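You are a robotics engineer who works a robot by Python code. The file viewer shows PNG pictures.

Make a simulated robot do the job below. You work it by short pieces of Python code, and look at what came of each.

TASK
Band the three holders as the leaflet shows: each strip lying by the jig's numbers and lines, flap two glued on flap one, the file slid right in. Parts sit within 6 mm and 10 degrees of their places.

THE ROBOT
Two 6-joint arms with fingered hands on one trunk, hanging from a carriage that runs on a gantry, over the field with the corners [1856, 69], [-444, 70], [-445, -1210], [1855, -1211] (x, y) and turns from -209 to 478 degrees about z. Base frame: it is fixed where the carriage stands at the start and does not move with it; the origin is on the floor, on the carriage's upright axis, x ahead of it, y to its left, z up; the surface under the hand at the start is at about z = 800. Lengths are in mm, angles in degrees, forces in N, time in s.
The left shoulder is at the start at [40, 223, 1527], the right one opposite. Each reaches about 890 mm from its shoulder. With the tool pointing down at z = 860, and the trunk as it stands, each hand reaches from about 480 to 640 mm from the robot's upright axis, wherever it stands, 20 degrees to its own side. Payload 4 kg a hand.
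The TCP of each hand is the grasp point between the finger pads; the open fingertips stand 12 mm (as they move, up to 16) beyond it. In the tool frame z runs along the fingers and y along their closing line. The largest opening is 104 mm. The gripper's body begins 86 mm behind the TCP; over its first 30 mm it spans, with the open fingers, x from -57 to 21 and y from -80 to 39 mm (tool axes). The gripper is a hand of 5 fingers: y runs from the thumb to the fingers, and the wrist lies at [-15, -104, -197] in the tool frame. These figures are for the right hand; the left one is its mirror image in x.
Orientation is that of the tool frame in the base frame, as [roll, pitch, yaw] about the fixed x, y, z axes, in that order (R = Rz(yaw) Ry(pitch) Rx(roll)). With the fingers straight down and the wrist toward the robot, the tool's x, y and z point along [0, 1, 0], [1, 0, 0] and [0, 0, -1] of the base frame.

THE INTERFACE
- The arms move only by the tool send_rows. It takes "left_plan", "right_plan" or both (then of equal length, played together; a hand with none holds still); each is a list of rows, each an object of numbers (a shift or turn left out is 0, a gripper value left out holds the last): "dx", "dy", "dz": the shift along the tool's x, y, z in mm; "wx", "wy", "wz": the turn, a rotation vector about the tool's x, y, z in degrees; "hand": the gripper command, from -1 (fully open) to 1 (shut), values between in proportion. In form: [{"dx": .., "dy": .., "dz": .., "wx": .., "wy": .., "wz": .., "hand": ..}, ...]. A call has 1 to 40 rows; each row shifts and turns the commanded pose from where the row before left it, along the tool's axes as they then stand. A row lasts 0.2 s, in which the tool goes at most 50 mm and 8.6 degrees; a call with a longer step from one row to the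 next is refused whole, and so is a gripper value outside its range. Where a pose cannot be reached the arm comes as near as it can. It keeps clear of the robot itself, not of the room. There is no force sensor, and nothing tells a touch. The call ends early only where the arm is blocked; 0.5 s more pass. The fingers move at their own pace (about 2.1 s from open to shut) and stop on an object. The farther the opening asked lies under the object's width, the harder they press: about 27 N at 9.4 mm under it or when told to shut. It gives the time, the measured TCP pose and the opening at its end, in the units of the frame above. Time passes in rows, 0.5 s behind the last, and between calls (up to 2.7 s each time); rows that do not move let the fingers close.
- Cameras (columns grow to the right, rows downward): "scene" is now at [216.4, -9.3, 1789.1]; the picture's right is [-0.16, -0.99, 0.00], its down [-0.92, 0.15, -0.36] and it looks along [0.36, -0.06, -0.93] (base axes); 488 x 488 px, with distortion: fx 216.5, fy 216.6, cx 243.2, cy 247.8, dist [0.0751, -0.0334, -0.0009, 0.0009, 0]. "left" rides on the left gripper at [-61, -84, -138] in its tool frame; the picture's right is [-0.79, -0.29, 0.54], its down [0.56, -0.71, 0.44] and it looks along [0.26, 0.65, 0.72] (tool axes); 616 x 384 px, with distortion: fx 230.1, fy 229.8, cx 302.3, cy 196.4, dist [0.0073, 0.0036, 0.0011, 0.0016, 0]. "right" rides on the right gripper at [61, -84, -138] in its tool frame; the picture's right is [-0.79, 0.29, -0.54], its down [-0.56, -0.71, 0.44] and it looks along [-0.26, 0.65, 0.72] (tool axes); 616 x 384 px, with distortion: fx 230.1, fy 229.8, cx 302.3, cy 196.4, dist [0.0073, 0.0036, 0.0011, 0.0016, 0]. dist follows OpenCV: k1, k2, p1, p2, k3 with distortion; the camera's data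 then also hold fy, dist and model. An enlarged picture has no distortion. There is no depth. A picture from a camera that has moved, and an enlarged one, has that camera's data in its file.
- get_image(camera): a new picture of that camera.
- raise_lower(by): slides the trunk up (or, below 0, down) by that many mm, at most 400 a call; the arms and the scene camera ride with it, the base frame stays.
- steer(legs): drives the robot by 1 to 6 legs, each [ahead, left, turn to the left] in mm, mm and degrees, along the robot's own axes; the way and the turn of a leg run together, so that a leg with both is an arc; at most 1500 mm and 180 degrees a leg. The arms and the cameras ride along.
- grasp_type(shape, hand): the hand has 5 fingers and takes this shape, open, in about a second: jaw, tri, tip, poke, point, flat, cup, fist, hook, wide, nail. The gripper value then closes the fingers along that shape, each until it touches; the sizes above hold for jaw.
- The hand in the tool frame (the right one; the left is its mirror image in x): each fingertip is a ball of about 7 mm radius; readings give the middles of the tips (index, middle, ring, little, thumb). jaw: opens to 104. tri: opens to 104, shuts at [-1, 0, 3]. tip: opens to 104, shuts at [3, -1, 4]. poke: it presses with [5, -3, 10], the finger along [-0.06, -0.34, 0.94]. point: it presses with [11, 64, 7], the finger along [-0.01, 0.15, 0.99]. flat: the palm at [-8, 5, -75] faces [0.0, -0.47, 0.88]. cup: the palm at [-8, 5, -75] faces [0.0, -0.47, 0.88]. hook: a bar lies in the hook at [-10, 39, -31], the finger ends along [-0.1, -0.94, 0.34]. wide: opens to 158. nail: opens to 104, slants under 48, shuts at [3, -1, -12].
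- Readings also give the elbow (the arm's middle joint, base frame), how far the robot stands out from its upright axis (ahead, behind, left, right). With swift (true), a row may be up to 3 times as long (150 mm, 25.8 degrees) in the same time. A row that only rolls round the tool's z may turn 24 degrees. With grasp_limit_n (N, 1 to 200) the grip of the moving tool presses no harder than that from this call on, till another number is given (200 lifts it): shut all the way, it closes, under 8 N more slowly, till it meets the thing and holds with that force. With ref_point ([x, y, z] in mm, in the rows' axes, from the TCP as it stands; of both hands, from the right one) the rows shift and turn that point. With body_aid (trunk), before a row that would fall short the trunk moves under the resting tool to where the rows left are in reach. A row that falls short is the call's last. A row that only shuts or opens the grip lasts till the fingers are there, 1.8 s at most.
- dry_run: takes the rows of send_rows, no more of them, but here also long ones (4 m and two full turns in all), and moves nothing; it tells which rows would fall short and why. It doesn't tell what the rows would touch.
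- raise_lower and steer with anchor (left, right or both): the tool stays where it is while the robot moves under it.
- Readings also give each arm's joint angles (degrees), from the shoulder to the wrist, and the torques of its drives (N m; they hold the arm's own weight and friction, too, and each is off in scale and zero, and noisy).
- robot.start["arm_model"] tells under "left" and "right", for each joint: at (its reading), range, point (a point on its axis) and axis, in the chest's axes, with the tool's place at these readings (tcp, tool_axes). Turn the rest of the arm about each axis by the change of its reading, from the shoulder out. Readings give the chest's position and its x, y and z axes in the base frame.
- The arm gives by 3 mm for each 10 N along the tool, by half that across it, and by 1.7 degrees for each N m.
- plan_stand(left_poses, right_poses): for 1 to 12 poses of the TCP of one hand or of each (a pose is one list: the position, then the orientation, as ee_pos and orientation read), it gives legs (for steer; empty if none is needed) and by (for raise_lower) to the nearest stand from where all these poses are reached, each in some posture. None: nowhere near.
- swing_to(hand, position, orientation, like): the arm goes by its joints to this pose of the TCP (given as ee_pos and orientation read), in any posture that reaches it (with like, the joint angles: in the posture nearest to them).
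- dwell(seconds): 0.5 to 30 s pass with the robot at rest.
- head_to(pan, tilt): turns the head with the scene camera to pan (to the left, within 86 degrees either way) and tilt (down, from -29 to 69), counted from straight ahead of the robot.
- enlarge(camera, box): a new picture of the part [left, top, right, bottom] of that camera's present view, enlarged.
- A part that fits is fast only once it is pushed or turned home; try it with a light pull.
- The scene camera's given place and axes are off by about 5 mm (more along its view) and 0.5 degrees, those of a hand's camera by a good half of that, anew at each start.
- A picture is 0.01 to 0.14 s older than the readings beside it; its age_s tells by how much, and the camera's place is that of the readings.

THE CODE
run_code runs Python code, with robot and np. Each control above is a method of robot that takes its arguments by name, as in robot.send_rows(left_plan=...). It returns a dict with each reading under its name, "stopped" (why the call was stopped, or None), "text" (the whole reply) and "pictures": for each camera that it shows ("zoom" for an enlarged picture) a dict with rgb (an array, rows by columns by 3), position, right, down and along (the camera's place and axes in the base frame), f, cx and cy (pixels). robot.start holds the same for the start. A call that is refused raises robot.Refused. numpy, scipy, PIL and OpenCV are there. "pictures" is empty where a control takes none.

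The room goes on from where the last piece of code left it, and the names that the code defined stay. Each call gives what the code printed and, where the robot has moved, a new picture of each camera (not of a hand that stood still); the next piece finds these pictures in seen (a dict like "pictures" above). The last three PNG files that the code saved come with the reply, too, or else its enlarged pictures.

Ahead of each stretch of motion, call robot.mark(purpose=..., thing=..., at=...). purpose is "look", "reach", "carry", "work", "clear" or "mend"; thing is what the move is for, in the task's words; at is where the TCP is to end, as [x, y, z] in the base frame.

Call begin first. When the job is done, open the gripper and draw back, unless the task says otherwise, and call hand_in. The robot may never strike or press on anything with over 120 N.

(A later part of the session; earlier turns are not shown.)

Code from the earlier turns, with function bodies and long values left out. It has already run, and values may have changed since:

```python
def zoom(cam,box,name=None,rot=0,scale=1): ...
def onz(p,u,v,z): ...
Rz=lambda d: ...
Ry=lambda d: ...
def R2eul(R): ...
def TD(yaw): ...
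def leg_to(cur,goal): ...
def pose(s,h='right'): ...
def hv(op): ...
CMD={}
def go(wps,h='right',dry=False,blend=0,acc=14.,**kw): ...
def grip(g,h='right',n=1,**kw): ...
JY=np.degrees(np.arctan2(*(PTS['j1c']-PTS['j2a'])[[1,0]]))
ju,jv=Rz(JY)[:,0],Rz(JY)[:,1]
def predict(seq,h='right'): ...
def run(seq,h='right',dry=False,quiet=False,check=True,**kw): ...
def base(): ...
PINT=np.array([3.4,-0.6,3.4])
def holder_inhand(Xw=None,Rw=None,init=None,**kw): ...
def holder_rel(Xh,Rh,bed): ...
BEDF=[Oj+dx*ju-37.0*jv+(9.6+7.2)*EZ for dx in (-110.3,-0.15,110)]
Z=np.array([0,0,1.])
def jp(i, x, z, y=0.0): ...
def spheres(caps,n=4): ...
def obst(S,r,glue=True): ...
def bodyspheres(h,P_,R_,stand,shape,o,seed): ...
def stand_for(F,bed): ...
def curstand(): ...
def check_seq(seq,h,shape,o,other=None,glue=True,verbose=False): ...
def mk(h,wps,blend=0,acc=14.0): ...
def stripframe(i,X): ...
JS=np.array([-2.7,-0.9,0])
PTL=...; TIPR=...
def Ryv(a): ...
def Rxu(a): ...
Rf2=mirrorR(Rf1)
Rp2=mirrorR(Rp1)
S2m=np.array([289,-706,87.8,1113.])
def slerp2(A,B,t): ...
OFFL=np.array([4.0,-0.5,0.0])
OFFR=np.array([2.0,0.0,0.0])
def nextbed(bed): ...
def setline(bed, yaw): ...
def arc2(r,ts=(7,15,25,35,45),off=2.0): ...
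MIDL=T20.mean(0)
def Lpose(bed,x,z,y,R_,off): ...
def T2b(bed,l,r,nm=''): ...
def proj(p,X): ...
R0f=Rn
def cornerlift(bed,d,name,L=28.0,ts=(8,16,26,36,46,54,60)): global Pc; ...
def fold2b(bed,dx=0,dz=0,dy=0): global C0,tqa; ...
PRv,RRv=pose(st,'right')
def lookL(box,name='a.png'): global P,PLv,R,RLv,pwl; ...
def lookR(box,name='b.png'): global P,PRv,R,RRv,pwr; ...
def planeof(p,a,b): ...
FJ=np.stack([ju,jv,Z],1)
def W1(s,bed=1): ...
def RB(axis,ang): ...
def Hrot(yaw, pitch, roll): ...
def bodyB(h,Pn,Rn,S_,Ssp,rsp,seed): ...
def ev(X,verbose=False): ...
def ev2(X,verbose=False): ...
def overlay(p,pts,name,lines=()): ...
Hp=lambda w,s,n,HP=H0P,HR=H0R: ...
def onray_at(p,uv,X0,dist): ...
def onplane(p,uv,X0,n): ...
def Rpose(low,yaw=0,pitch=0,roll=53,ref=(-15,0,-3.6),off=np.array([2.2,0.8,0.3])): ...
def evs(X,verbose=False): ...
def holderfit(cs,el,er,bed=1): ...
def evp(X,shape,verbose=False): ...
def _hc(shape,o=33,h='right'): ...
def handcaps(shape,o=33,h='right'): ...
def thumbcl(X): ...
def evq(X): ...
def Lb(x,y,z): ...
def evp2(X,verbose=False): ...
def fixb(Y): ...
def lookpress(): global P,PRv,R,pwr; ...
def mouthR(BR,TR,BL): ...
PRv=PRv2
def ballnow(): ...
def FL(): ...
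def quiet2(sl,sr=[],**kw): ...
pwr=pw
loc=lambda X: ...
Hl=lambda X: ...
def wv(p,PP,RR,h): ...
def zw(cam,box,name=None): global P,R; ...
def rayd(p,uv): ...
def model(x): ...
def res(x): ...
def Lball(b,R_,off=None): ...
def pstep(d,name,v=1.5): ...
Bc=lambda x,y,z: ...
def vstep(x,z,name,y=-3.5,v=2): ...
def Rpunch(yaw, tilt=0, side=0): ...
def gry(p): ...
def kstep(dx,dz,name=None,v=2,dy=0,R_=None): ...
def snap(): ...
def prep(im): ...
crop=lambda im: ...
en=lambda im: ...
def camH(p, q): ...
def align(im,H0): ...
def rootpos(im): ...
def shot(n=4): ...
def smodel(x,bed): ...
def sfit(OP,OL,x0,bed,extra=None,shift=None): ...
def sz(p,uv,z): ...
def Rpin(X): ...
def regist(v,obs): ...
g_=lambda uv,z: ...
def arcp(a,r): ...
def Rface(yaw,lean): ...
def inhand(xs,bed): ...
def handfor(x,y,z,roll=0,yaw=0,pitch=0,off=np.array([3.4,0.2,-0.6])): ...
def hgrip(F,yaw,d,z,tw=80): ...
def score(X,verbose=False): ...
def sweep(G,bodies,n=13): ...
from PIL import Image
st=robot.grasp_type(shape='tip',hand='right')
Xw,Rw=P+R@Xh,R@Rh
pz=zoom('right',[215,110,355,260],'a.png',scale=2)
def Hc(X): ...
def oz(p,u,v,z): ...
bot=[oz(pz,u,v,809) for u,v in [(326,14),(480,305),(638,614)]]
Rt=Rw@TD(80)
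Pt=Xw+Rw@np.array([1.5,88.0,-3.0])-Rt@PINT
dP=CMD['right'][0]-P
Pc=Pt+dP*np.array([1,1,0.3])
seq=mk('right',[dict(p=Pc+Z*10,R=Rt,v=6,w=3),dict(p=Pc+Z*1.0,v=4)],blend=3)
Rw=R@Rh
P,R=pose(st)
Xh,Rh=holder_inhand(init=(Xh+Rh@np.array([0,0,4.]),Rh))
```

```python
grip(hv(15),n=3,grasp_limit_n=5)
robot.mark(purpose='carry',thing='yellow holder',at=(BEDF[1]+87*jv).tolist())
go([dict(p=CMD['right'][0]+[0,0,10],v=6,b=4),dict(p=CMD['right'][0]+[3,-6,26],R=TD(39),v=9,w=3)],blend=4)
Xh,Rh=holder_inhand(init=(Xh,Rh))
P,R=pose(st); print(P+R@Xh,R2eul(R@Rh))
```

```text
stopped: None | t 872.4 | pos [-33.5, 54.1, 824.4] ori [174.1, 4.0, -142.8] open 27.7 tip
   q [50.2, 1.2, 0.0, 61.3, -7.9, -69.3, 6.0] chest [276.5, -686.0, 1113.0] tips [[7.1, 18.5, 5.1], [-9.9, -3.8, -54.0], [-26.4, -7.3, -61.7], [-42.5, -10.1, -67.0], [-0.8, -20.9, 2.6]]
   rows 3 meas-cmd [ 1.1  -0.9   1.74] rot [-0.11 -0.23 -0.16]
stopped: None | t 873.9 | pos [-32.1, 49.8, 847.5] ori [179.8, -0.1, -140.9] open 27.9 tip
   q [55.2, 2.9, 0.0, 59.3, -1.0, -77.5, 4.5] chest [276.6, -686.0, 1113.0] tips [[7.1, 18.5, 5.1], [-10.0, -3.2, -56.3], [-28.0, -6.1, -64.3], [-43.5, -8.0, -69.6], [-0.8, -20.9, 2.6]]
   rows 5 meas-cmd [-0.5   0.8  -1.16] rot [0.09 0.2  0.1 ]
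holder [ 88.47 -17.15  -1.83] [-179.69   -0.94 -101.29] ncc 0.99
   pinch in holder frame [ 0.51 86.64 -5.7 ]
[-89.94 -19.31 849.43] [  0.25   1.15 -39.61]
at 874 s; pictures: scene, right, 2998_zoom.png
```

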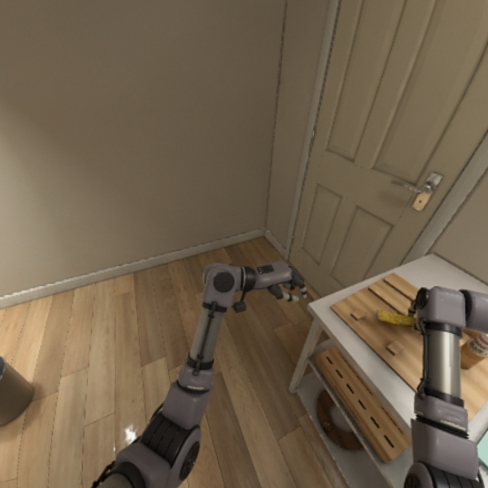

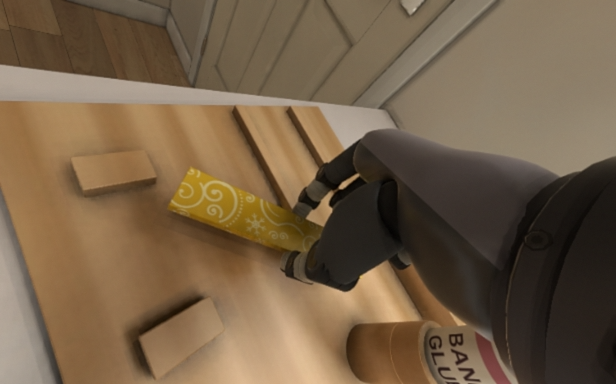

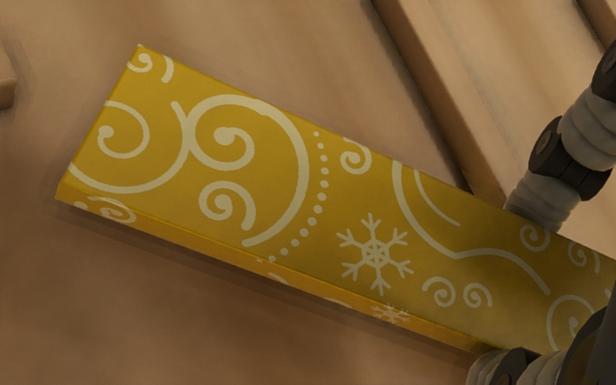

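```python
def holder_pts(P_,R_,Xh,Rh):
    pts=np.array([[w,s,n] for w in (-15,15) for s in np.linspace(0,157,9) for n in (0,-7.2)])
    return P_+(Xh+pts@Rh.T)@R_.T
def hand_for_holder(x,zb,dy=0,bed=1,roll=0):
    Rt=Rz(JY)@Ry(roll)@Rh.T
    X=BEDF[bed]+ju*x+jv*dy; X=X.copy(); X[2]=zb+7.2
    return X-Rt@Xh,Rt
print(stripframe(1,BEDF[1]))
offR=np.array([1.5,1.3,-0.5])
Ph,Rt=hand_for_holder(-24,843,-1.0); Ph=Ph-offR
wps=[dict(p=[15,-18,862],R=slerp2(CMD['right'][1],Rt,0.3),v=42),dict(p=[150,-20,864],R=slerp2(CMD['right'][1],Rt,0.75),v=45),dict(p=Ph+[-60,-8,16],R=Rt,v=45,b=25),dict(p=Ph,v=14)]
seq=mk('right',wps,blend=45)
Al=bodyspheres('left',*CMD['left'],curstand(),'tip',9,st['left_joint angles'])
o=check_seq(seq,'right','tip',28,other=Al[:2],verbose=True)
print([round(obst(holder_pts(s[0],s[1],Xh,Rh)[None],np.zeros(36)).min()) for s in seq])
flap=np.array([W1([17-15.5*t,y,831.3+17.7*t])+JS for t in np.linspace(0,1,6) for y in np.linspace(-12,10.5,6)])
S0,r0=spheres(handcaps('tip',28,'right'),5)
for x,zb in [(-24,843),(-17,832),(-5,829),(-1,828.5),(0,822.6)]:
    P_,R_=hand_for_holder(x,zb); P_=P_+JS; S=P_+S0@R_.T
    d=np.linalg.norm(S[:,None]-flap[None],axis=2).min(1)-r0; i=d.argmin(); print(x,zb,d.min().round(1),stripframe(1,S[i]-JS).round(),r0[i])
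r=run(seq,'right',dry=True)
```

```text
[ -0.15 -64.5  829.77]
[[-23.  37. 851.  52.   4.  66.   1. -81.   2.  22.  22. 202.]
 [ -7.  14. 856.  48.   4.  76.   4. -87.  -1.  21.  26. 209.]
 [ 19. -10. 860.  43.   7.  87.  11. -94.  -6.  14.  31. 232.]
 [ 58. -19. 863.  39.  13.  95.  21. -98.  -9.  10.  30. 276.]
 [102. -19. 863.  35.  22. 101.  35. -99. -10.   9.  29. 308.]
 [144. -15. 864.  31.  33. 103.  49. -97. -13.  11.  34. 341.]
 [184.   1. 864.  29.  42. 102.  60. -92. -16.  16.  34. 381.]
 [221.  24. 864.  28.  49.  97.  68. -89. -23.  19.  21. 423.]
 [252.  44. 864.  28.  54.  91.  74. -88. -30.  20.  20. 455.]
 [272.  54. 863.  29.  56.  87.  77. -88. -35.  20.  19. 459.]
 [285.  59. 861.  28.  58.  86.  79. -88. -37.  20.  17. 463.]
 [297.  61. 858.  26.  60.  85.  81. -86. -38.  18.  15. 467.]
 [311.  63. 855.  24.  62.  85.  84. -84. -40.  16.  13. 471.]
 [324.  65. 851.  22.  64.  84.  86. -83. -41.  14.   8. 475.]
 [334.  66. 848.  21.  66.  83.  88. -81. -43.  12.   5. 478.]]
min qual 9 obst 5 other 202
[27, 31, 32, 25, 26, 41, 35, 27, 27, 26, 24, 24, 22, 14, 12]
-24 843 2.0 [  0.  20. 852.] 8.5
-17 832 1.4 [  7.  20. 841.] 8.5
-5 829 2.5 [ 16.  21. 831.] 8.5
-1 828.5 2.9 [ 20.  21. 831.] 8.5
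0 822.6 3.7 [ 24.  20. 832.] 8.5
q min [ 22.   3.   0.  65.   1. -99. -43.   0.] max [ 53.  65.   0. 103.  87. -81.   2.   0.]
15 rows; every row is in reach
right fingertips at the last pose, as now bent (base frame): [[315.0, 61.0, 844.0], [338.0, 76.0, 906.0], [341.0, 93.0, 913.0], [346.0, 109.0, 918.0], [356.0, 65.0, 846.0]]
at 874 s; pictures: scene
```

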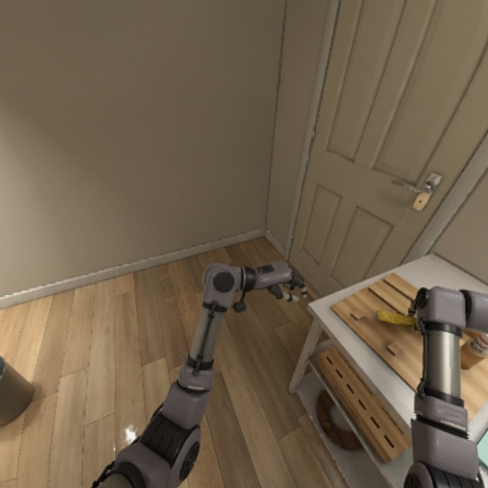

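```python
Ph,Rt=hand_for_holder(-25,842,3.5); Ph=Ph-offR
wps=[dict(p=[15,-18,862],R=slerp2(CMD['right'][1],Rt,0.3),v=40),dict(p=[150,-20,864],R=slerp2(CMD['right'][1],Rt,0.75),v=42),dict(p=Ph+[-60,-6,17],R=Rt,v=42,b=25),dict(p=Ph,v=13)]
go(wps,blend=45,acc=10)
P,R,Xh,Rh=holder_rel(Xh,Rh,1)
lookR([170,120,370,280],'b.png')
```

```text
stopped: None | t 877.6 | pos [332.8, 71.5, 847.0] ori [-179.2, -0.1, -96.0] open 24.1 tip
   q [23.9, 63.0, 0.0, 81.2, 85.6, -83.8, -43.6] chest [276.6, -686.0, 1113.0] tips [[7.1, 20.7, 4.8], [-10.0, -3.2, -56.3], [-28.0, -6.1, -64.3], [-43.5, -8.0, -69.6], [-0.8, -19.8, 3.2]]
   rows 17 meas-cmd [-0.03  1.05 -0.38] rot [ 0.04  0.18 -0.14]
vis [335.17  71.38 846.83] [-179.16   -0.14  -96.2 ] n 2 rms 0.03 read [332.65  71.61 846.46] vis-cmd [ 2.34  0.93 -0.55]
holder [ 88.7  -15.46  -0.75] [-179.56    0.   -100.6 ] ncc 0.98
   pinch in holder frame [ 1.09 86.54 -4.81]
   front [-26.43   3.17  18.25] rear [-23.61   3.14  18.67] eul [ 0.15 -0.8  -1.03]
vis [335.17  71.38 846.83] [-179.16   -0.14  -96.2 ] n 2 rms 0.03 read [332.65  71.61 846.46] vis-cmd [ 2.34  0.93 -0.55]
at 878 s; pictures: scene, right, b.png
```

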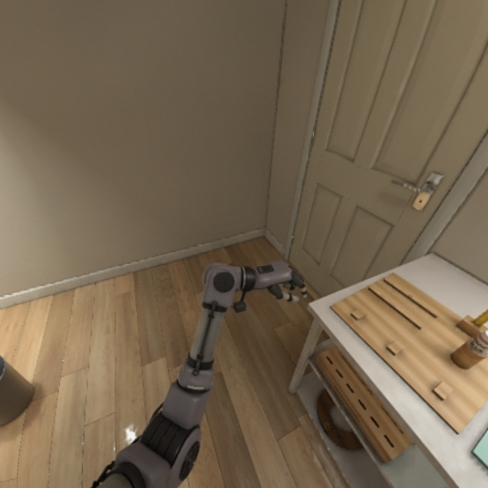

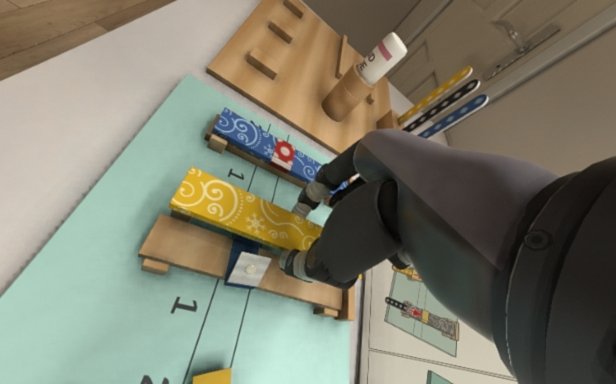

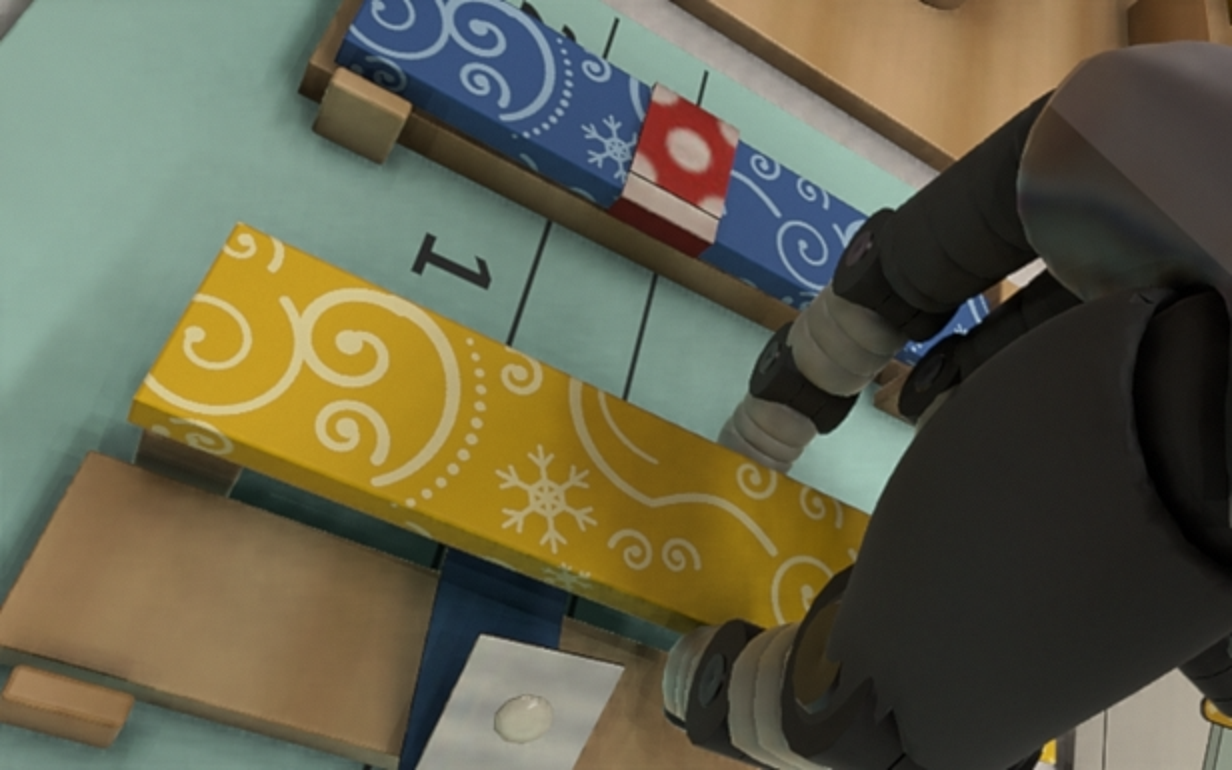

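```python
lookR([205,225,365,325],'b.png')
Xs=[W1([x,y,z]) for x,y,z in [(-21,92,828),(21,92,828),(21,92,822),(21,92,834),(16.6,84,828),(16.6,70,828)]]
print((proj(pwr,np.array(Xs))*2).round())
```

```text
vis [335.17  71.38 846.83] [-179.16   -0.14  -96.2 ] n 2 rms 0.03 read [332.65  71.61 846.46] vis-cmd [ 2.34  0.93 -0.55]
[[1085.  334.]
 [1074.  723.]
 [1037.  725.]
 [1113.  721.]
 [1019.  662.]
 [ 914.  633.]]
at 878 s; pictures: b.png
```

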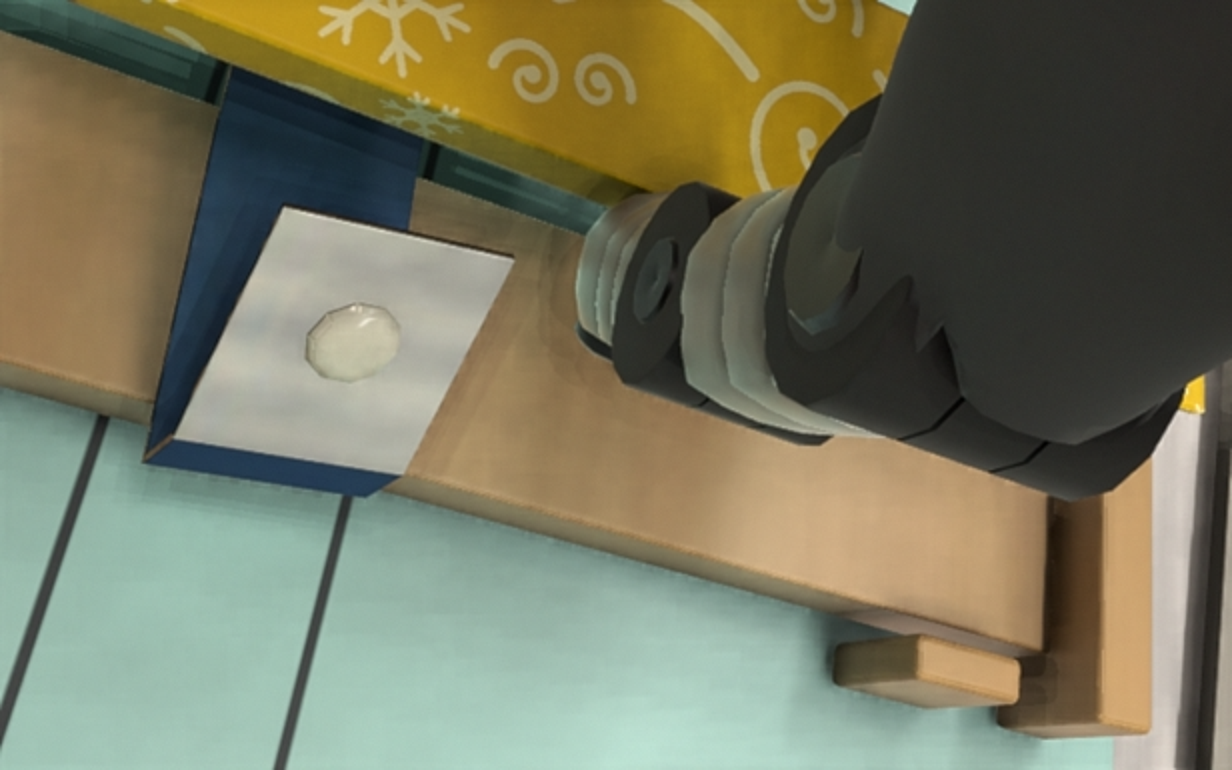

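```python
P,R,Xh,Rh=holder_rel(Xh,Rh,1)
offR=P-CMD['right'][0]; dRc=CMD['right'][1]@R.T
def hcmd(x,zb,dy,roll):
    Rt=Rz(JY)@Ry(roll)@Rh.T; X=(BEDF[1]+ju*x+jv*dy).copy(); X[2]=zb+7.2
    return dict(p=X-Rt@Xh-offR,R=dRc@Rt)
wps=[dict(**hcmd(-17,835,1.2,3),v=5),dict(**hcmd(-9,831,-0.6,6),v=4),dict(**hcmd(-1.0,828.3,-0.8,6),v=3)]
seq=mk('right',wps,blend=3); print(predict(seq,'right')[-1].round())
run(seq,'right',quiet=True)
P,R,Xh,Rh=holder_rel(Xh,Rh,1)
lookR([170,140,370,300],'b.png')
```

```text
vis [335.17  71.38 846.83] [-179.16   -0.14  -96.2 ] n 2 rms 0.03 read [332.65  71.61 846.46] vis-cmd [ 2.34  0.93 -0.55]
holder [ 88.7  -15.45  -0.73] [-179.57   -0.04 -100.63] ncc 0.98
   pinch in holder frame [ 1.14 86.54 -4.78]
   front [-26.44   3.17  18.24] rear [-23.68   3.14  18.62] eul [ 0.14 -0.76 -1.01]
[ 16.  70.   0.  78. 101. -75. -52.   0.]
vis [359.76  68.5  833.99] [174.51  -1.71 -94.97] n 3 rms 0.04 read [356.97  69.13 833.79] vis-cmd [ 2.98 -0.28 -0.54]
holder [ 88.72 -15.36  -0.48] [-179.47    0.04 -100.74] ncc 0.87
   pinch in holder frame [ 1.39 86.53 -4.69]
   front [-0.39 -2.06  5.89] rear [-1.02 -2.06  5.52] eul [-0.13  5.66  0.22]
vis [359.76  68.5  833.99] [174.51  -1.71 -94.97] n 3 rms 0.04 read [356.97  69.13 833.79] vis-cmd [ 2.98 -0.28 -0.54]
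at 879 s; pictures: scene, right, b.png
```

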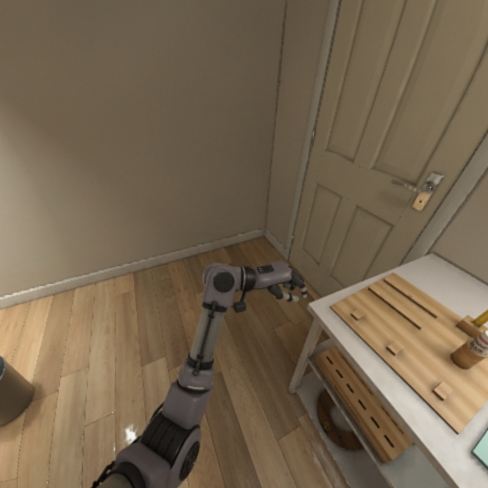

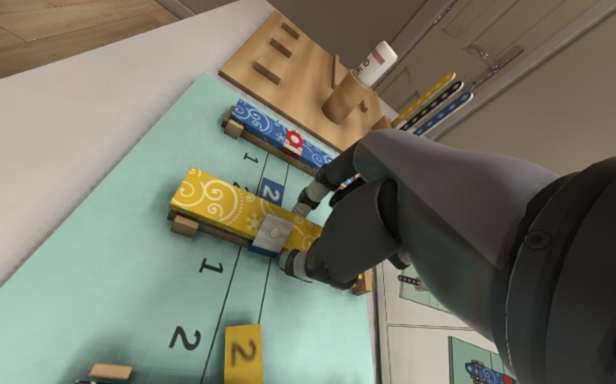

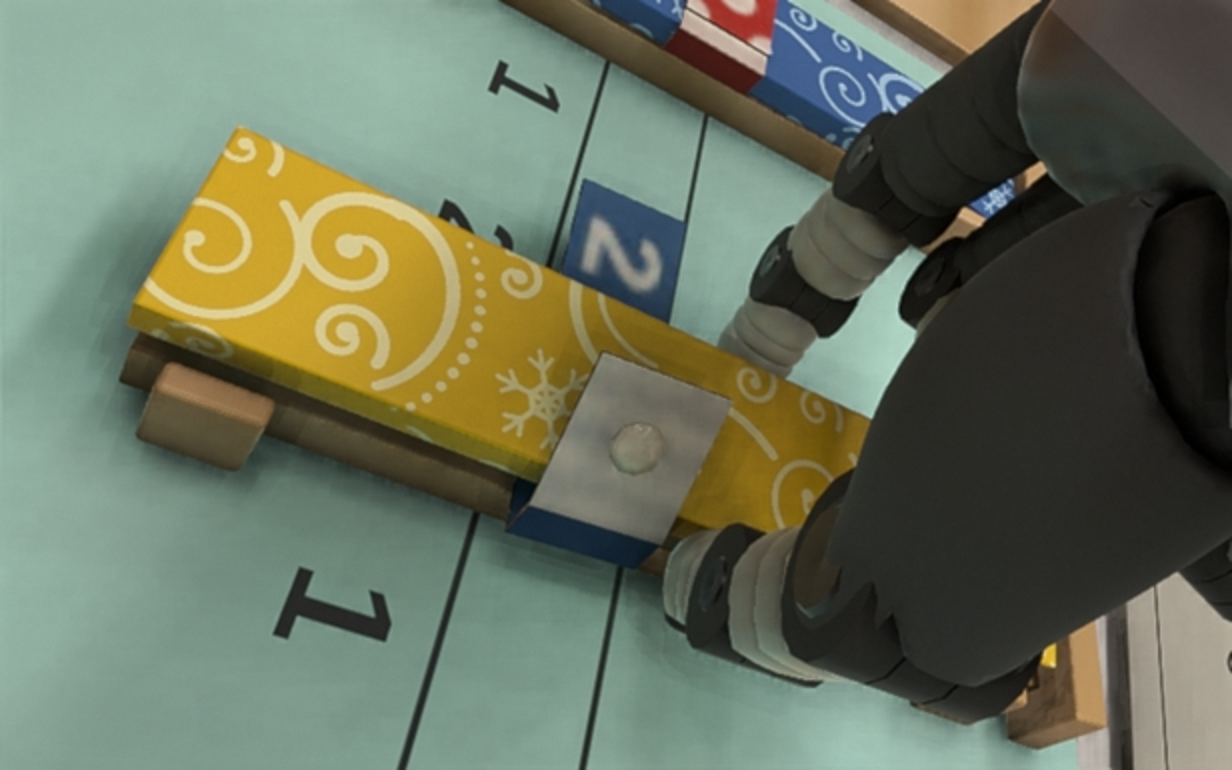

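```python
offR=P-CMD['right'][0]; dRc=CMD['right'][1]@R.T
print(BEDF[1][2]-7.2)
wps=[dict(**hcmd(-0.2,825.3,-0.5,2),v=2.5,w=2),dict(**hcmd(-0.1,822.7,-0.2,0),v=2,w=2)]
go(wps,blend=1,quiet=True)
P,R,Xh,Rh=holder_rel(Xh,Rh,1)
lookR([170,140,370,300],'b.png')
```

```text
822.5662011699513
vis [360.47  71.   828.63] [179.8   -0.09 -95.05] n 4 rms 0.04 read [358.39  71.88 827.9 ] vis-cmd [ 3.08  0.29 -0.49]
holder [ 88.65 -15.44  -2.13] [ 179.52    0.34 -100.61] ncc 0.83
   pinch in holder frame [ 1.07 86.57 -4.81]
   front [0.54 0.39 1.09] rear [ 0.21  0.39 -0.38] eul [-0.54 -0.13  0.12]
vis [360.47  71.   828.63] [179.8   -0.09 -95.05] n 4 rms 0.04 read [358.39  71.88 827.9 ] vis-cmd [ 3.07  0.29 -0.49]
at 881 s; pictures: scene, right, b.png
```

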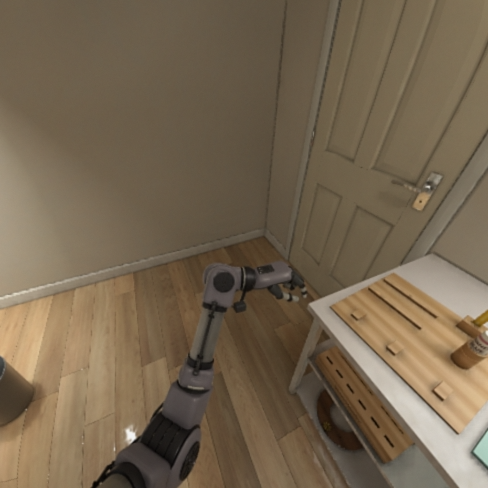

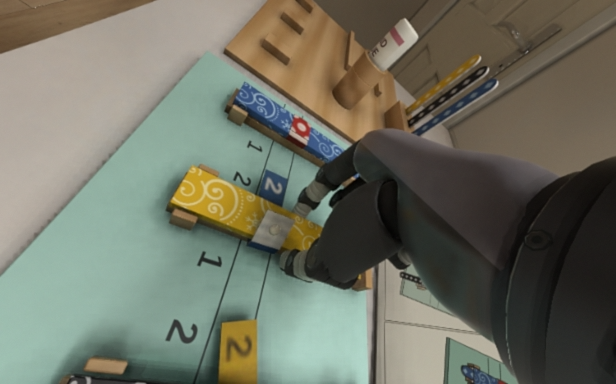

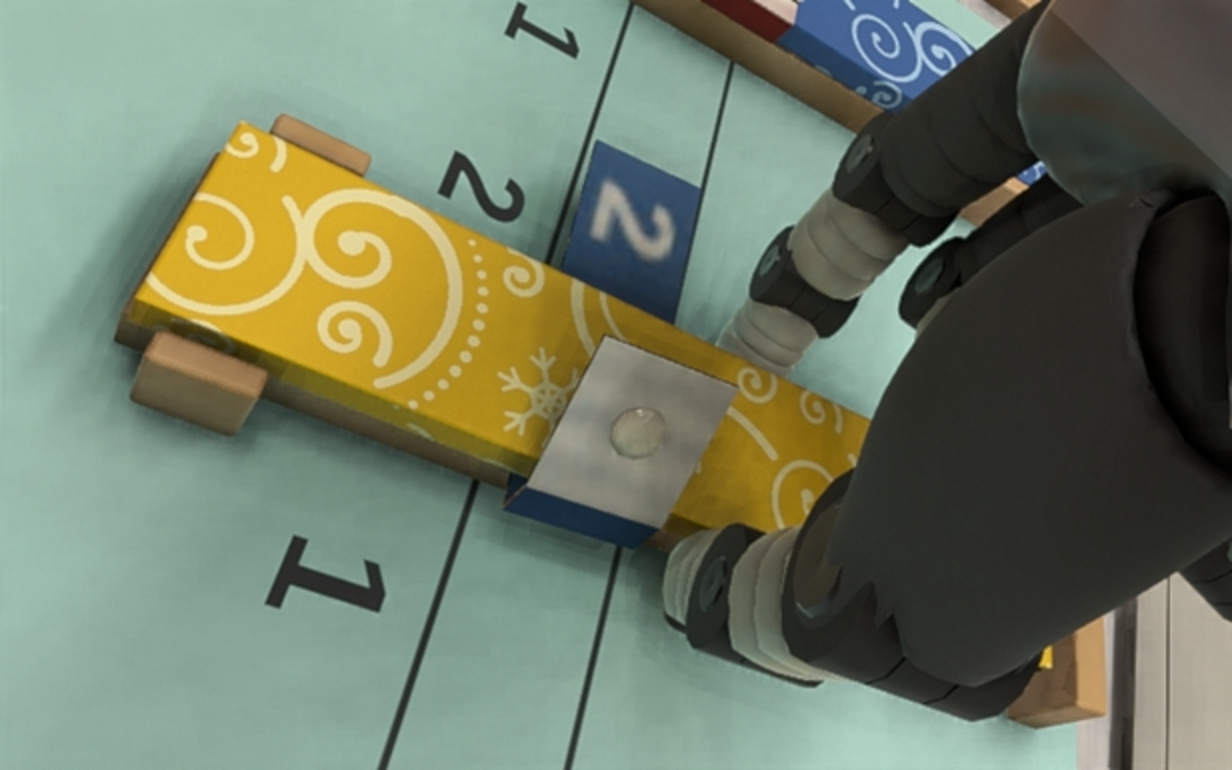

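```python
robot.mark(purpose='clear',thing='yellow holder',at=(CMD['right'][0]+[0,0,30]).tolist())
go([dict(p=CMD['right'][0]+[0,0,-0.4],g=hv(38),v=1)],quiet=True)
grip(hv(38),n=1,quiet=True)
P,R,Xh,Rh=holder_rel(Xh,Rh,1)
print(st['right_opening'])
lookR([215,160,335,280],'b.png')
```

```text
vis [360.09  70.08 827.58] [179.78  -0.08 -95.03] n 4 rms 0.05 read [358.1   70.15 827.04] vis-cmd [ 2.7  -0.62 -1.14]
holder [ 88.48 -15.22  -3.61] [ 178.94    0.54 -100.45] ncc 0.84
   pinch in holder frame [ 0.99 86.44 -5.42]
   front [-0.07 -0.27  1.48] rear [-0.01 -0.3  -1.52] eul [-1.1  -0.3  -0.02]
35.1
vis [360.09  70.08 827.58] [179.78  -0.08 -95.03] n 4 rms 0.05 read [358.1   70.15 827.04] vis-cmd [ 2.7  -0.62 -1.14]
at 883 s; pictures: scene, right, b.png
```

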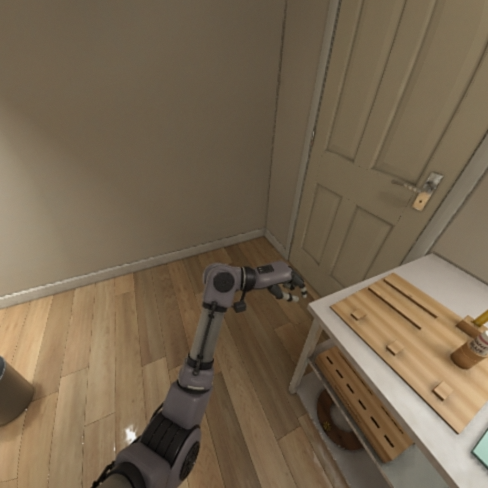

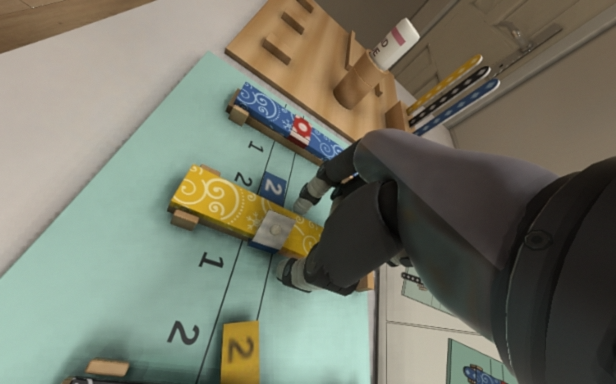

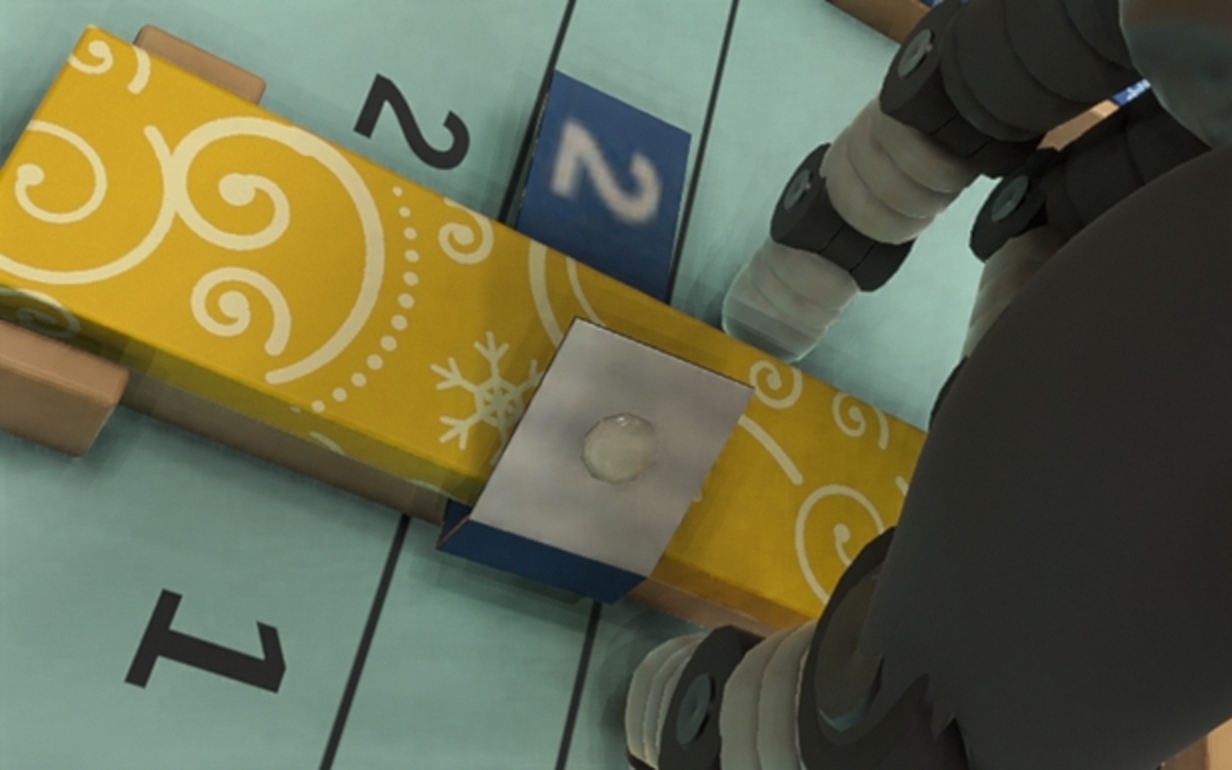

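```python
import os, glob
import json
js=sorted(glob.glob('pics/*.json'),key=lambda f:int(os.path.basename(f).split('_')[0]))
d=json.load(open(js[1000])); print(js[1000],d)
```

```text
pics/1004_left.json {'position': [302.3, -144.0, 907.1], 'right': [0.9325, -0.3565, -0.0591], 'down': [-0.1313, -0.1819, -0.9745], 'along': [0.3367, 0.9164, -0.2164], 'f': 230.1, 'cx': 302.3, 'cy': 196.4, 'fy': 229.8, 'dist': [0.0073, 0.0036, 0.0011, 0.0016, 0], 'model': 'radial', 'age_s': 0.1}
at 883 s; pictures: none, as the robot has not moved
```

```python
from PIL import ImageDraw
def sheet(nums,name,w=205,cols=6):
    ims=[]
    for f_ in nums:
        im=Image.open(f_).convert('RGB'); im=im.resize((w,int(w*0.625))); ImageDraw.Draw(im).text((2,2),os.path.basename(f_)[:-4],fill=(255,0,0)); ims.append(im)
    h=ims[0].height; S_=Image.new('RGB',(w*cols,h*((len(ims)+cols-1)//cols)))
    for i,im in enumerate(ims): S_.paste(im,((i%cols)*w,(i//cols)*h))
    S_.save(name)
pn_=sorted(glob.glob('pics/*_left.png'),key=lambda f:int(os.path.basename(f).split('_')[0]))
sel=[f_ for f_ in pn_ if 1000<int(os.path.basename(f_).split('_')[0])<1500]
print(len(sel)); sheet(sel[:54],'a.png')
```

```text
66
at 883 s; pictures: a.png
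```

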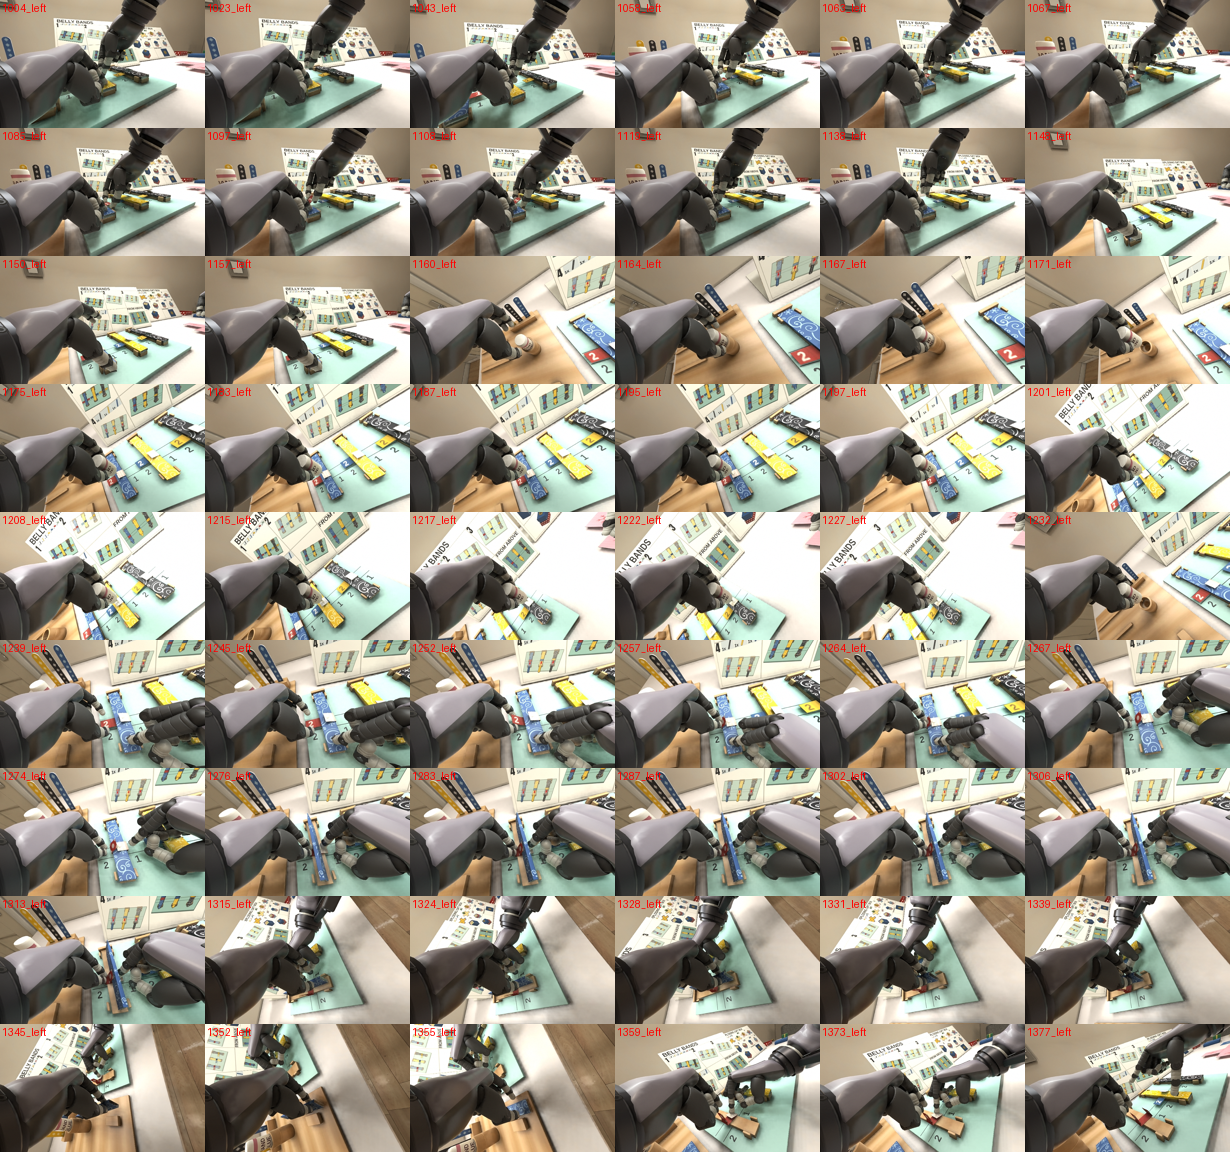

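```python
pzs=sorted(glob.glob('pics/*_zoom.png'),key=lambda f:int(os.path.basename(f).split('_')[0]))
sel=[f_ for f_ in pzs if 1196<int(os.path.basename(f_).split('_')[0])<1256]
print(len(sel)); sheet(sel[:40],'a.png',w=246,cols=5)
pz=zoom('right',[258,215,296,250],'b.png')
```

```text
30
at 883 s; pictures: a.png, b.png
```

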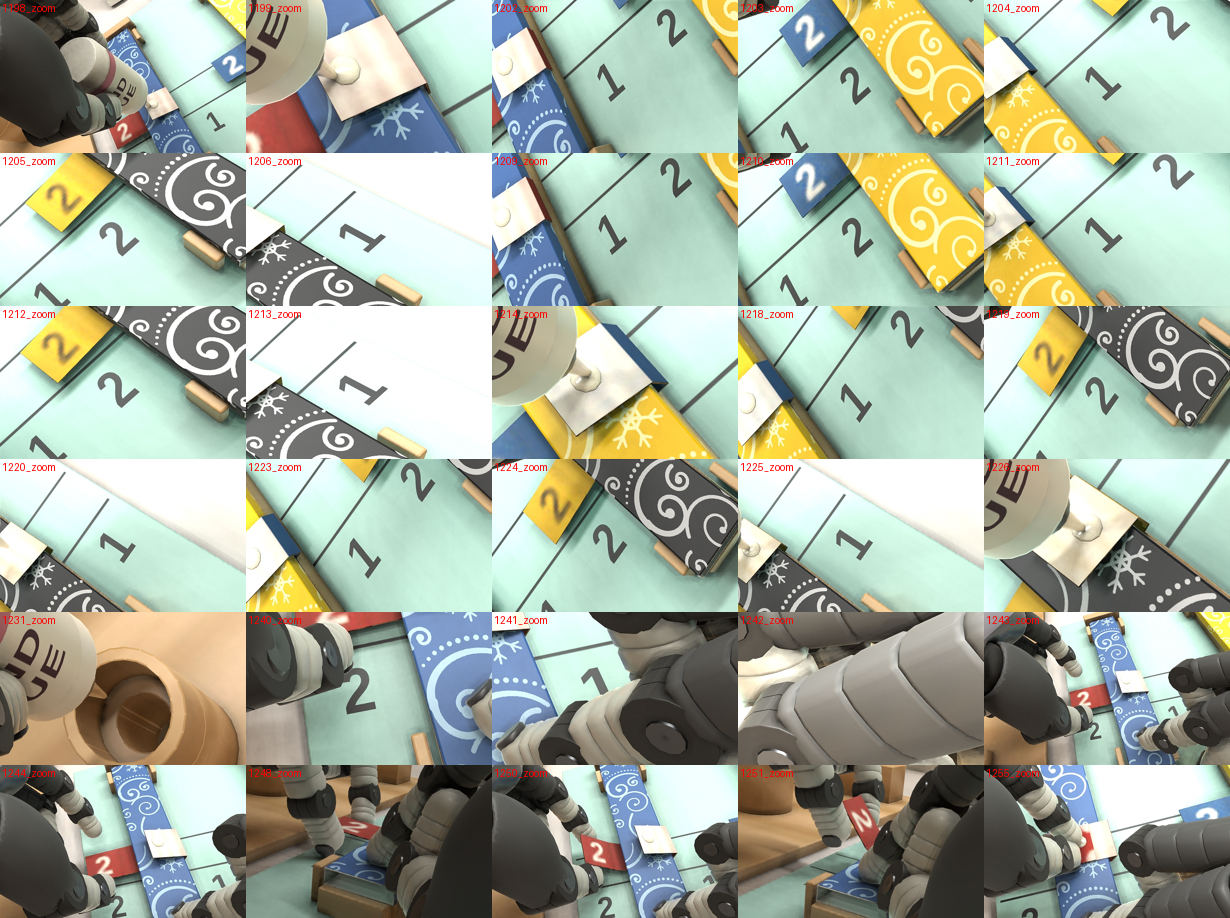

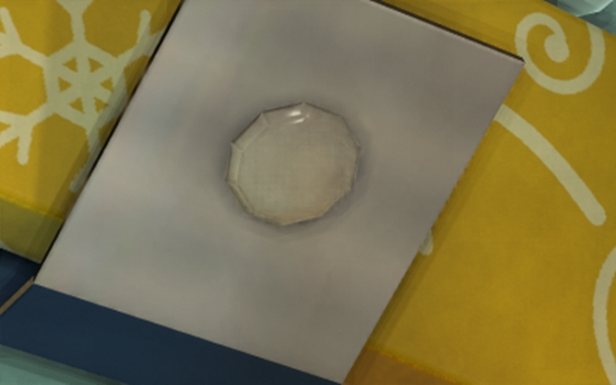

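```python
S1=stand_for(S2m,1); print(S1)
print('finger dir',FJ.T@Rp2@np.array([-0.06,-0.34,0.94]),TIPR,OFFR,OFFL,MIDL,PTL)
def poke_pose(bed,x,y,z,R_=None,off=None):
    R_=Rp2 if R_ is None else R_; off=OFFR if off is None else off
    return jp(bed,x,z,y)-R_@TIPR-off,R_
seedR=[44,0,0,69,66,-63,-42]
for xyz in [(22,-2,826.5),(10.5,-7,837),(0,-43,835)]:
    P_,R_=poke_pose(1,*xyz); S,r,q,ql=bodyspheres('right',P_+OFFR+JS,R_,S1,'poke',0,seedR)
    tipc=P_+OFFR+JS+R_@TIPR; keep=np.linalg.norm(S-tipc,axis=1)>14
    d=obst(S[None]-JS,r)[0]; d[~keep]=99; i=np.argsort(d)[:3]
    f2=np.array([W1([x,y,z],2)+JS for x,z in [(-51,823),(-35,823),(15,831),(5,838),(-5,843)] for y in (-13,-2,9)])
    print(xyz,q.round(),round(ql),[(round(d[k]),stripframe(1,S[k]-JS).round().tolist(),r[k]) for k in i],'bed2 flaps',(np.linalg.norm(S[:,None]-f2[None],axis=2).min(1)-r).min().round())
print('left now',CMD['left'][0],R2eul(CMD['left'][1]),'Rf2',R2eul(Rf2),'R0f',R2eul(R0f))
print(leg_to(base(),S1[:3]))
```

```text
[ 398.51 -695.58   87.8  1113.  ]
finger dir [-0.43  0.11 -0.9 ] [ 5.1 -0.6  3. ] [2. 0. 0.] [ 4.  -0.5  0. ] [-3.65 -1.2   3.2 ] [-3.6 -0.6  3.6]
(22, -2, 826.5) [ 56.  -8.   0.  39.  70. -56. -60.] -5 [(-6, [90.0, -52.0, 846.0], np.float64(20.0)), (1, [64.0, -21.0, 834.0], np.float64(12.0)), (2, [90.0, -52.0, 846.0], np.float64(12.0))] bed2 flaps 2.0
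(10.5, -7, 837) [ 54. -10.   0.  46.  66. -56. -55.] 2 [(7, [79.0, -57.0, 857.0], np.float64(20.0)), (13, [52.0, -26.0, 845.0], np.float64(12.0)), (15, [19.0, -10.0, 855.0], np.float64(8.0))] bed2 flaps 14.0
(0, -43, 835) [ 43. -12.   0.  64.  58. -60. -47.] 12 [(11, [42.0, -62.0, 843.0], np.float64(12.0)), (13, [9.0, -46.0, 853.0], np.float64(8.0)), (17, [33.0, -44.0, 856.0], np.float64(10.0))] bed2 flaps 24.0
left now [-188.  -240.5  933.7] [138.9  12.6 165.7] Rf2 [-177.1    20.86 -161.92] R0f [-174.99   20.46 -161.38]
[-50.58340069878491, -113.20791960850411, -48.000000000000014]
at 883 s; pictures: none, as the robot has not moved
```

```python
OP=[(pwr,(576,318),'Tf'),(pwr,(753,389),'Tr'),(pwr,(469,519),'Bf'),(pwr,(649,578),'Br'),(pwr,(439,549),'Af'),(pwr,(612,603),'Ar'),(pwr,(556,70),'Ef'),(pwr,(690,133),'Er')]
xs,ps=sfit(OP,[],[2.3,-1.7,822.5,6,0,0,95,36,5,3],1,extra=lambda p:[(stripframe(1,p[k])[2]-822.4)*1.0 for k in ('Af','Ar','A1f','A1r')])
```

```text
[  4.3  -1.8 822.4   3.5  -0.1  -0.1  92.6  38.5   1.4   0.    0.    0.    0. ] rms 0.11
{'Af': [20.4, -11.4, 822.4], 'Ar': [19.1, 9.6, 822.3], 'Bf': [20.0, -11.4, 831.2], 'Br': [18.7, 9.6, 831.1], 'Tf': [4.3, -12.3, 849.3], 'Tr': [3.0, 8.6, 849.2], 'A1f': [-10.5, -13.3, 822.4], 'A1r': [-11.8, 7.7, 822.4], 'B1f': [-19.3, -13.8, 822.6], 'B1r': [-20.6, 7.2, 822.6], 'Ef': [-45.5, -15.4, 823.3], 'Er': [-46.8, 5.5, 823.3]}
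at 883 s; pictures: none, as the robot has not moved
```

```python
IDXS=np.array([5.3,6.0,4.3])
P,R=PRv,RRv; offR=P-CMD['right'][0]; Rq=CMD['right'][1]
def ipose(x,y,z): return W1([x,y,z])-R@IDXS-offR
c0=CMD['right'][0]
wps=[dict(p=c0+Z*20+jv*2,v=9,b=8),dict(p=ipose(29,22,848),g=hv(8),v=10,b=10),dict(p=ipose(31,-1,840),g=1.0,v=8,b=6),dict(p=ipose(30,-1,827.3),v=5)]
seq=mk('right',wps,blend=8); print(len(seq))
o=check_seq(seq,'right','tip',5,verbose=True)
flap=np.array([ps['Bf']+(ps['Tf']-ps['Bf'])*t+(ps['Br']-ps['Bf'])*u for t in np.linspace(0,1,6) for u in np.linspace(0,1,6)])
for s in seq:
    S0,r0=spheres(handcaps('tip',(1-s[2])*52+4,'right'),5); S=s[0]+offR+S0@s[1].T
    print(round((np.linalg.norm(S[:,None]-flap[None],axis=2).min(1)-r0).min(),1),end=' ')
```

```text
12
[[357.  72. 837.  18.  68.  79.  93. -79. -48.  10.  -6. 999.]
 [358.  72. 845.  19.  69.  80.  94. -80. -48.   9.   2. 999.]
 [363.  73. 849.  18.  70.  79.  95. -80. -48.   8.   6. 999.]
 [373.  74. 851.  17.  71.  79.  97. -79. -50.   7.   7. 999.]
 [382.  74. 852.  16.  73.  78.  99. -78. -51.   5.   9. 999.]
 [390.  73. 852.  13.  75.  78. 102. -77. -52.   3.   9. 999.]
 [393.  68. 851.   9.  78.  79. 106. -73. -52.  -0.   8. 999.]
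 [395.  62. 849.   3.  82.  81. 111. -68. -53.  -4.   5. 999.]
 [396.  55. 846.  -4.  88.  82. 119. -62. -56. -10.   3. 999.]
 [396.  53. 842.  -7.  90.  82. 122. -60. -57. -12.  -1. 999.]
 [396.  52. 837.  -7.  89.  82. 121. -60. -57. -11.  -4. 999.]
 [395.  52. 833.  -6.  87.  82. 119. -61. -56.  -9.  -5. 999.]]
min qual -12 obst -6 other 999
6.4 10.1 14.6 10.3 6.4 7.7 6.8 5.6 4.9 2.4 0.3 -2.1
at 883 s; pictures: none, as the robot has not moved
```

```python
f2=np.array([W1([x,y,z],2)+JS for x,z in [(-51,823),(-35,823),(15,831),(5,838),(-5,843)] for y in (-13,-2,9)])
def evalpoke(R_,xyz,S_,seed=seedR):
    P_=jp(1,xyz[0],xyz[2],xyz[1])+JS-R_@TIPR
    S,r,q,ql=bodyspheres('right',P_,R_,S_,'poke',0,seed)
    tipc=P_+R_@TIPR; keep=np.linalg.norm(S-tipc,axis=1)>16
    d=obst(S[None]-JS,r)[0]; d[~keep]=99
    return ql,d.min(),(np.linalg.norm(S[:,None]-f2[None],axis=2).min(1)-r).min(),q
res_=[]
for dy in (0,12):
  S_=S1+np.array([0,dy,0,0])
  for a in (-30,-15,0,15,30):
    for b in (-20,-10,0,10):
      for c in (-20,-10,0,10,20):
        R_=Rz(a)@Ryv(b)@Rxu(c)@Rp2
        e=evalpoke(R_,(22,-2,826.5),S_)
        res_.append((min(e[0],e[1],e[2]),dy,a,b,c,round(e[0]),round(e[1]),round(e[2]),e[3].round().tolist(),(FJ.T@R_@np.array([-0.06,-0.34,0.94])).round(2).tolist()))
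res_.sort(key=lambda t:-t[0])
for dy in (0,12):
    for t in [t for t in res_ if t[1]==dy][:7]: print(t[1:])
```

```text
(0, -15, -10, -20, 8, 7, 11, [53.0, -17.0, 0.0, 52.0, 28.0, -57.0, -16.0], [-0.31, -0.13, -0.94])
(0, 0, -20, 10, 9, 6, 12, [52.0, -13.0, 0.0, 53.0, 48.0, -59.0, -62.0], [-0.11, 0.26, -0.96])
(0, -15, -10, -10, 6, 7, 14, [48.0, -17.0, 0.0, 59.0, 29.0, -54.0, -25.0], [-0.27, 0.02, -0.96])
(0, 0, -20, 0, 4, 6, 14, [56.0, -14.0, 0.0, 48.0, 41.0, -60.0, -51.0], [-0.1, 0.11, -0.99])
(0, -15, -20, -20, 4, 7, 19, [56.0, -19.0, 0.0, 48.0, 16.0, -60.0, -14.0], [-0.15, -0.17, -0.98])
(0, -15, -10, 0, 3, 7, 13, [44.0, -17.0, 0.0, 63.0, 34.0, -50.0, -36.0], [-0.23, 0.17, -0.96])
(0, -15, -10, 10, 2, 5, 12, [41.0, -17.0, 0.0, 66.0, 41.0, -46.0, -49.0], [-0.19, 0.33, -0.93])
(12, 0, -20, 0, 11, 6, 14, [52.0, -15.0, 0.0, 55.0, 39.0, -62.0, -49.0], [-0.1, 0.11, -0.99])
(12, -15, -10, -20, 6, 7, 11, [50.0, -17.0, 0.0, 58.0, 26.0, -60.0, -15.0], [-0.31, -0.13, -0.94])
(12, 0, -10, 0, 9, 6, 8, [51.0, -12.0, 0.0, 53.0, 52.0, -60.0, -51.0], [-0.27, 0.11, -0.96])
(12, 0, -20, 10, 13, 6, 12, [49.0, -14.0, 0.0, 59.0, 46.0, -61.0, -60.0], [-0.11, 0.26, -0.96])
(12, 0, -20, -10, 4, 7, 17, [57.0, -15.0, 0.0, 48.0, 34.0, -64.0, -39.0], [-0.09, -0.05, -1.0])
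(12, 0, -10, -10, 3, 7, 10, [56.0, -12.0, 0.0, 47.0, 47.0, -62.0, -41.0], [-0.27, -0.05, -0.96])
(12, -15, -10, -10, 2, 7, 14, [45.0, -18.0, 0.0, 64.0, 28.0, -56.0, -24.0], [-0.27, 0.02, -0.96])
at 883 s; pictures: none, as the robot has not moved
```

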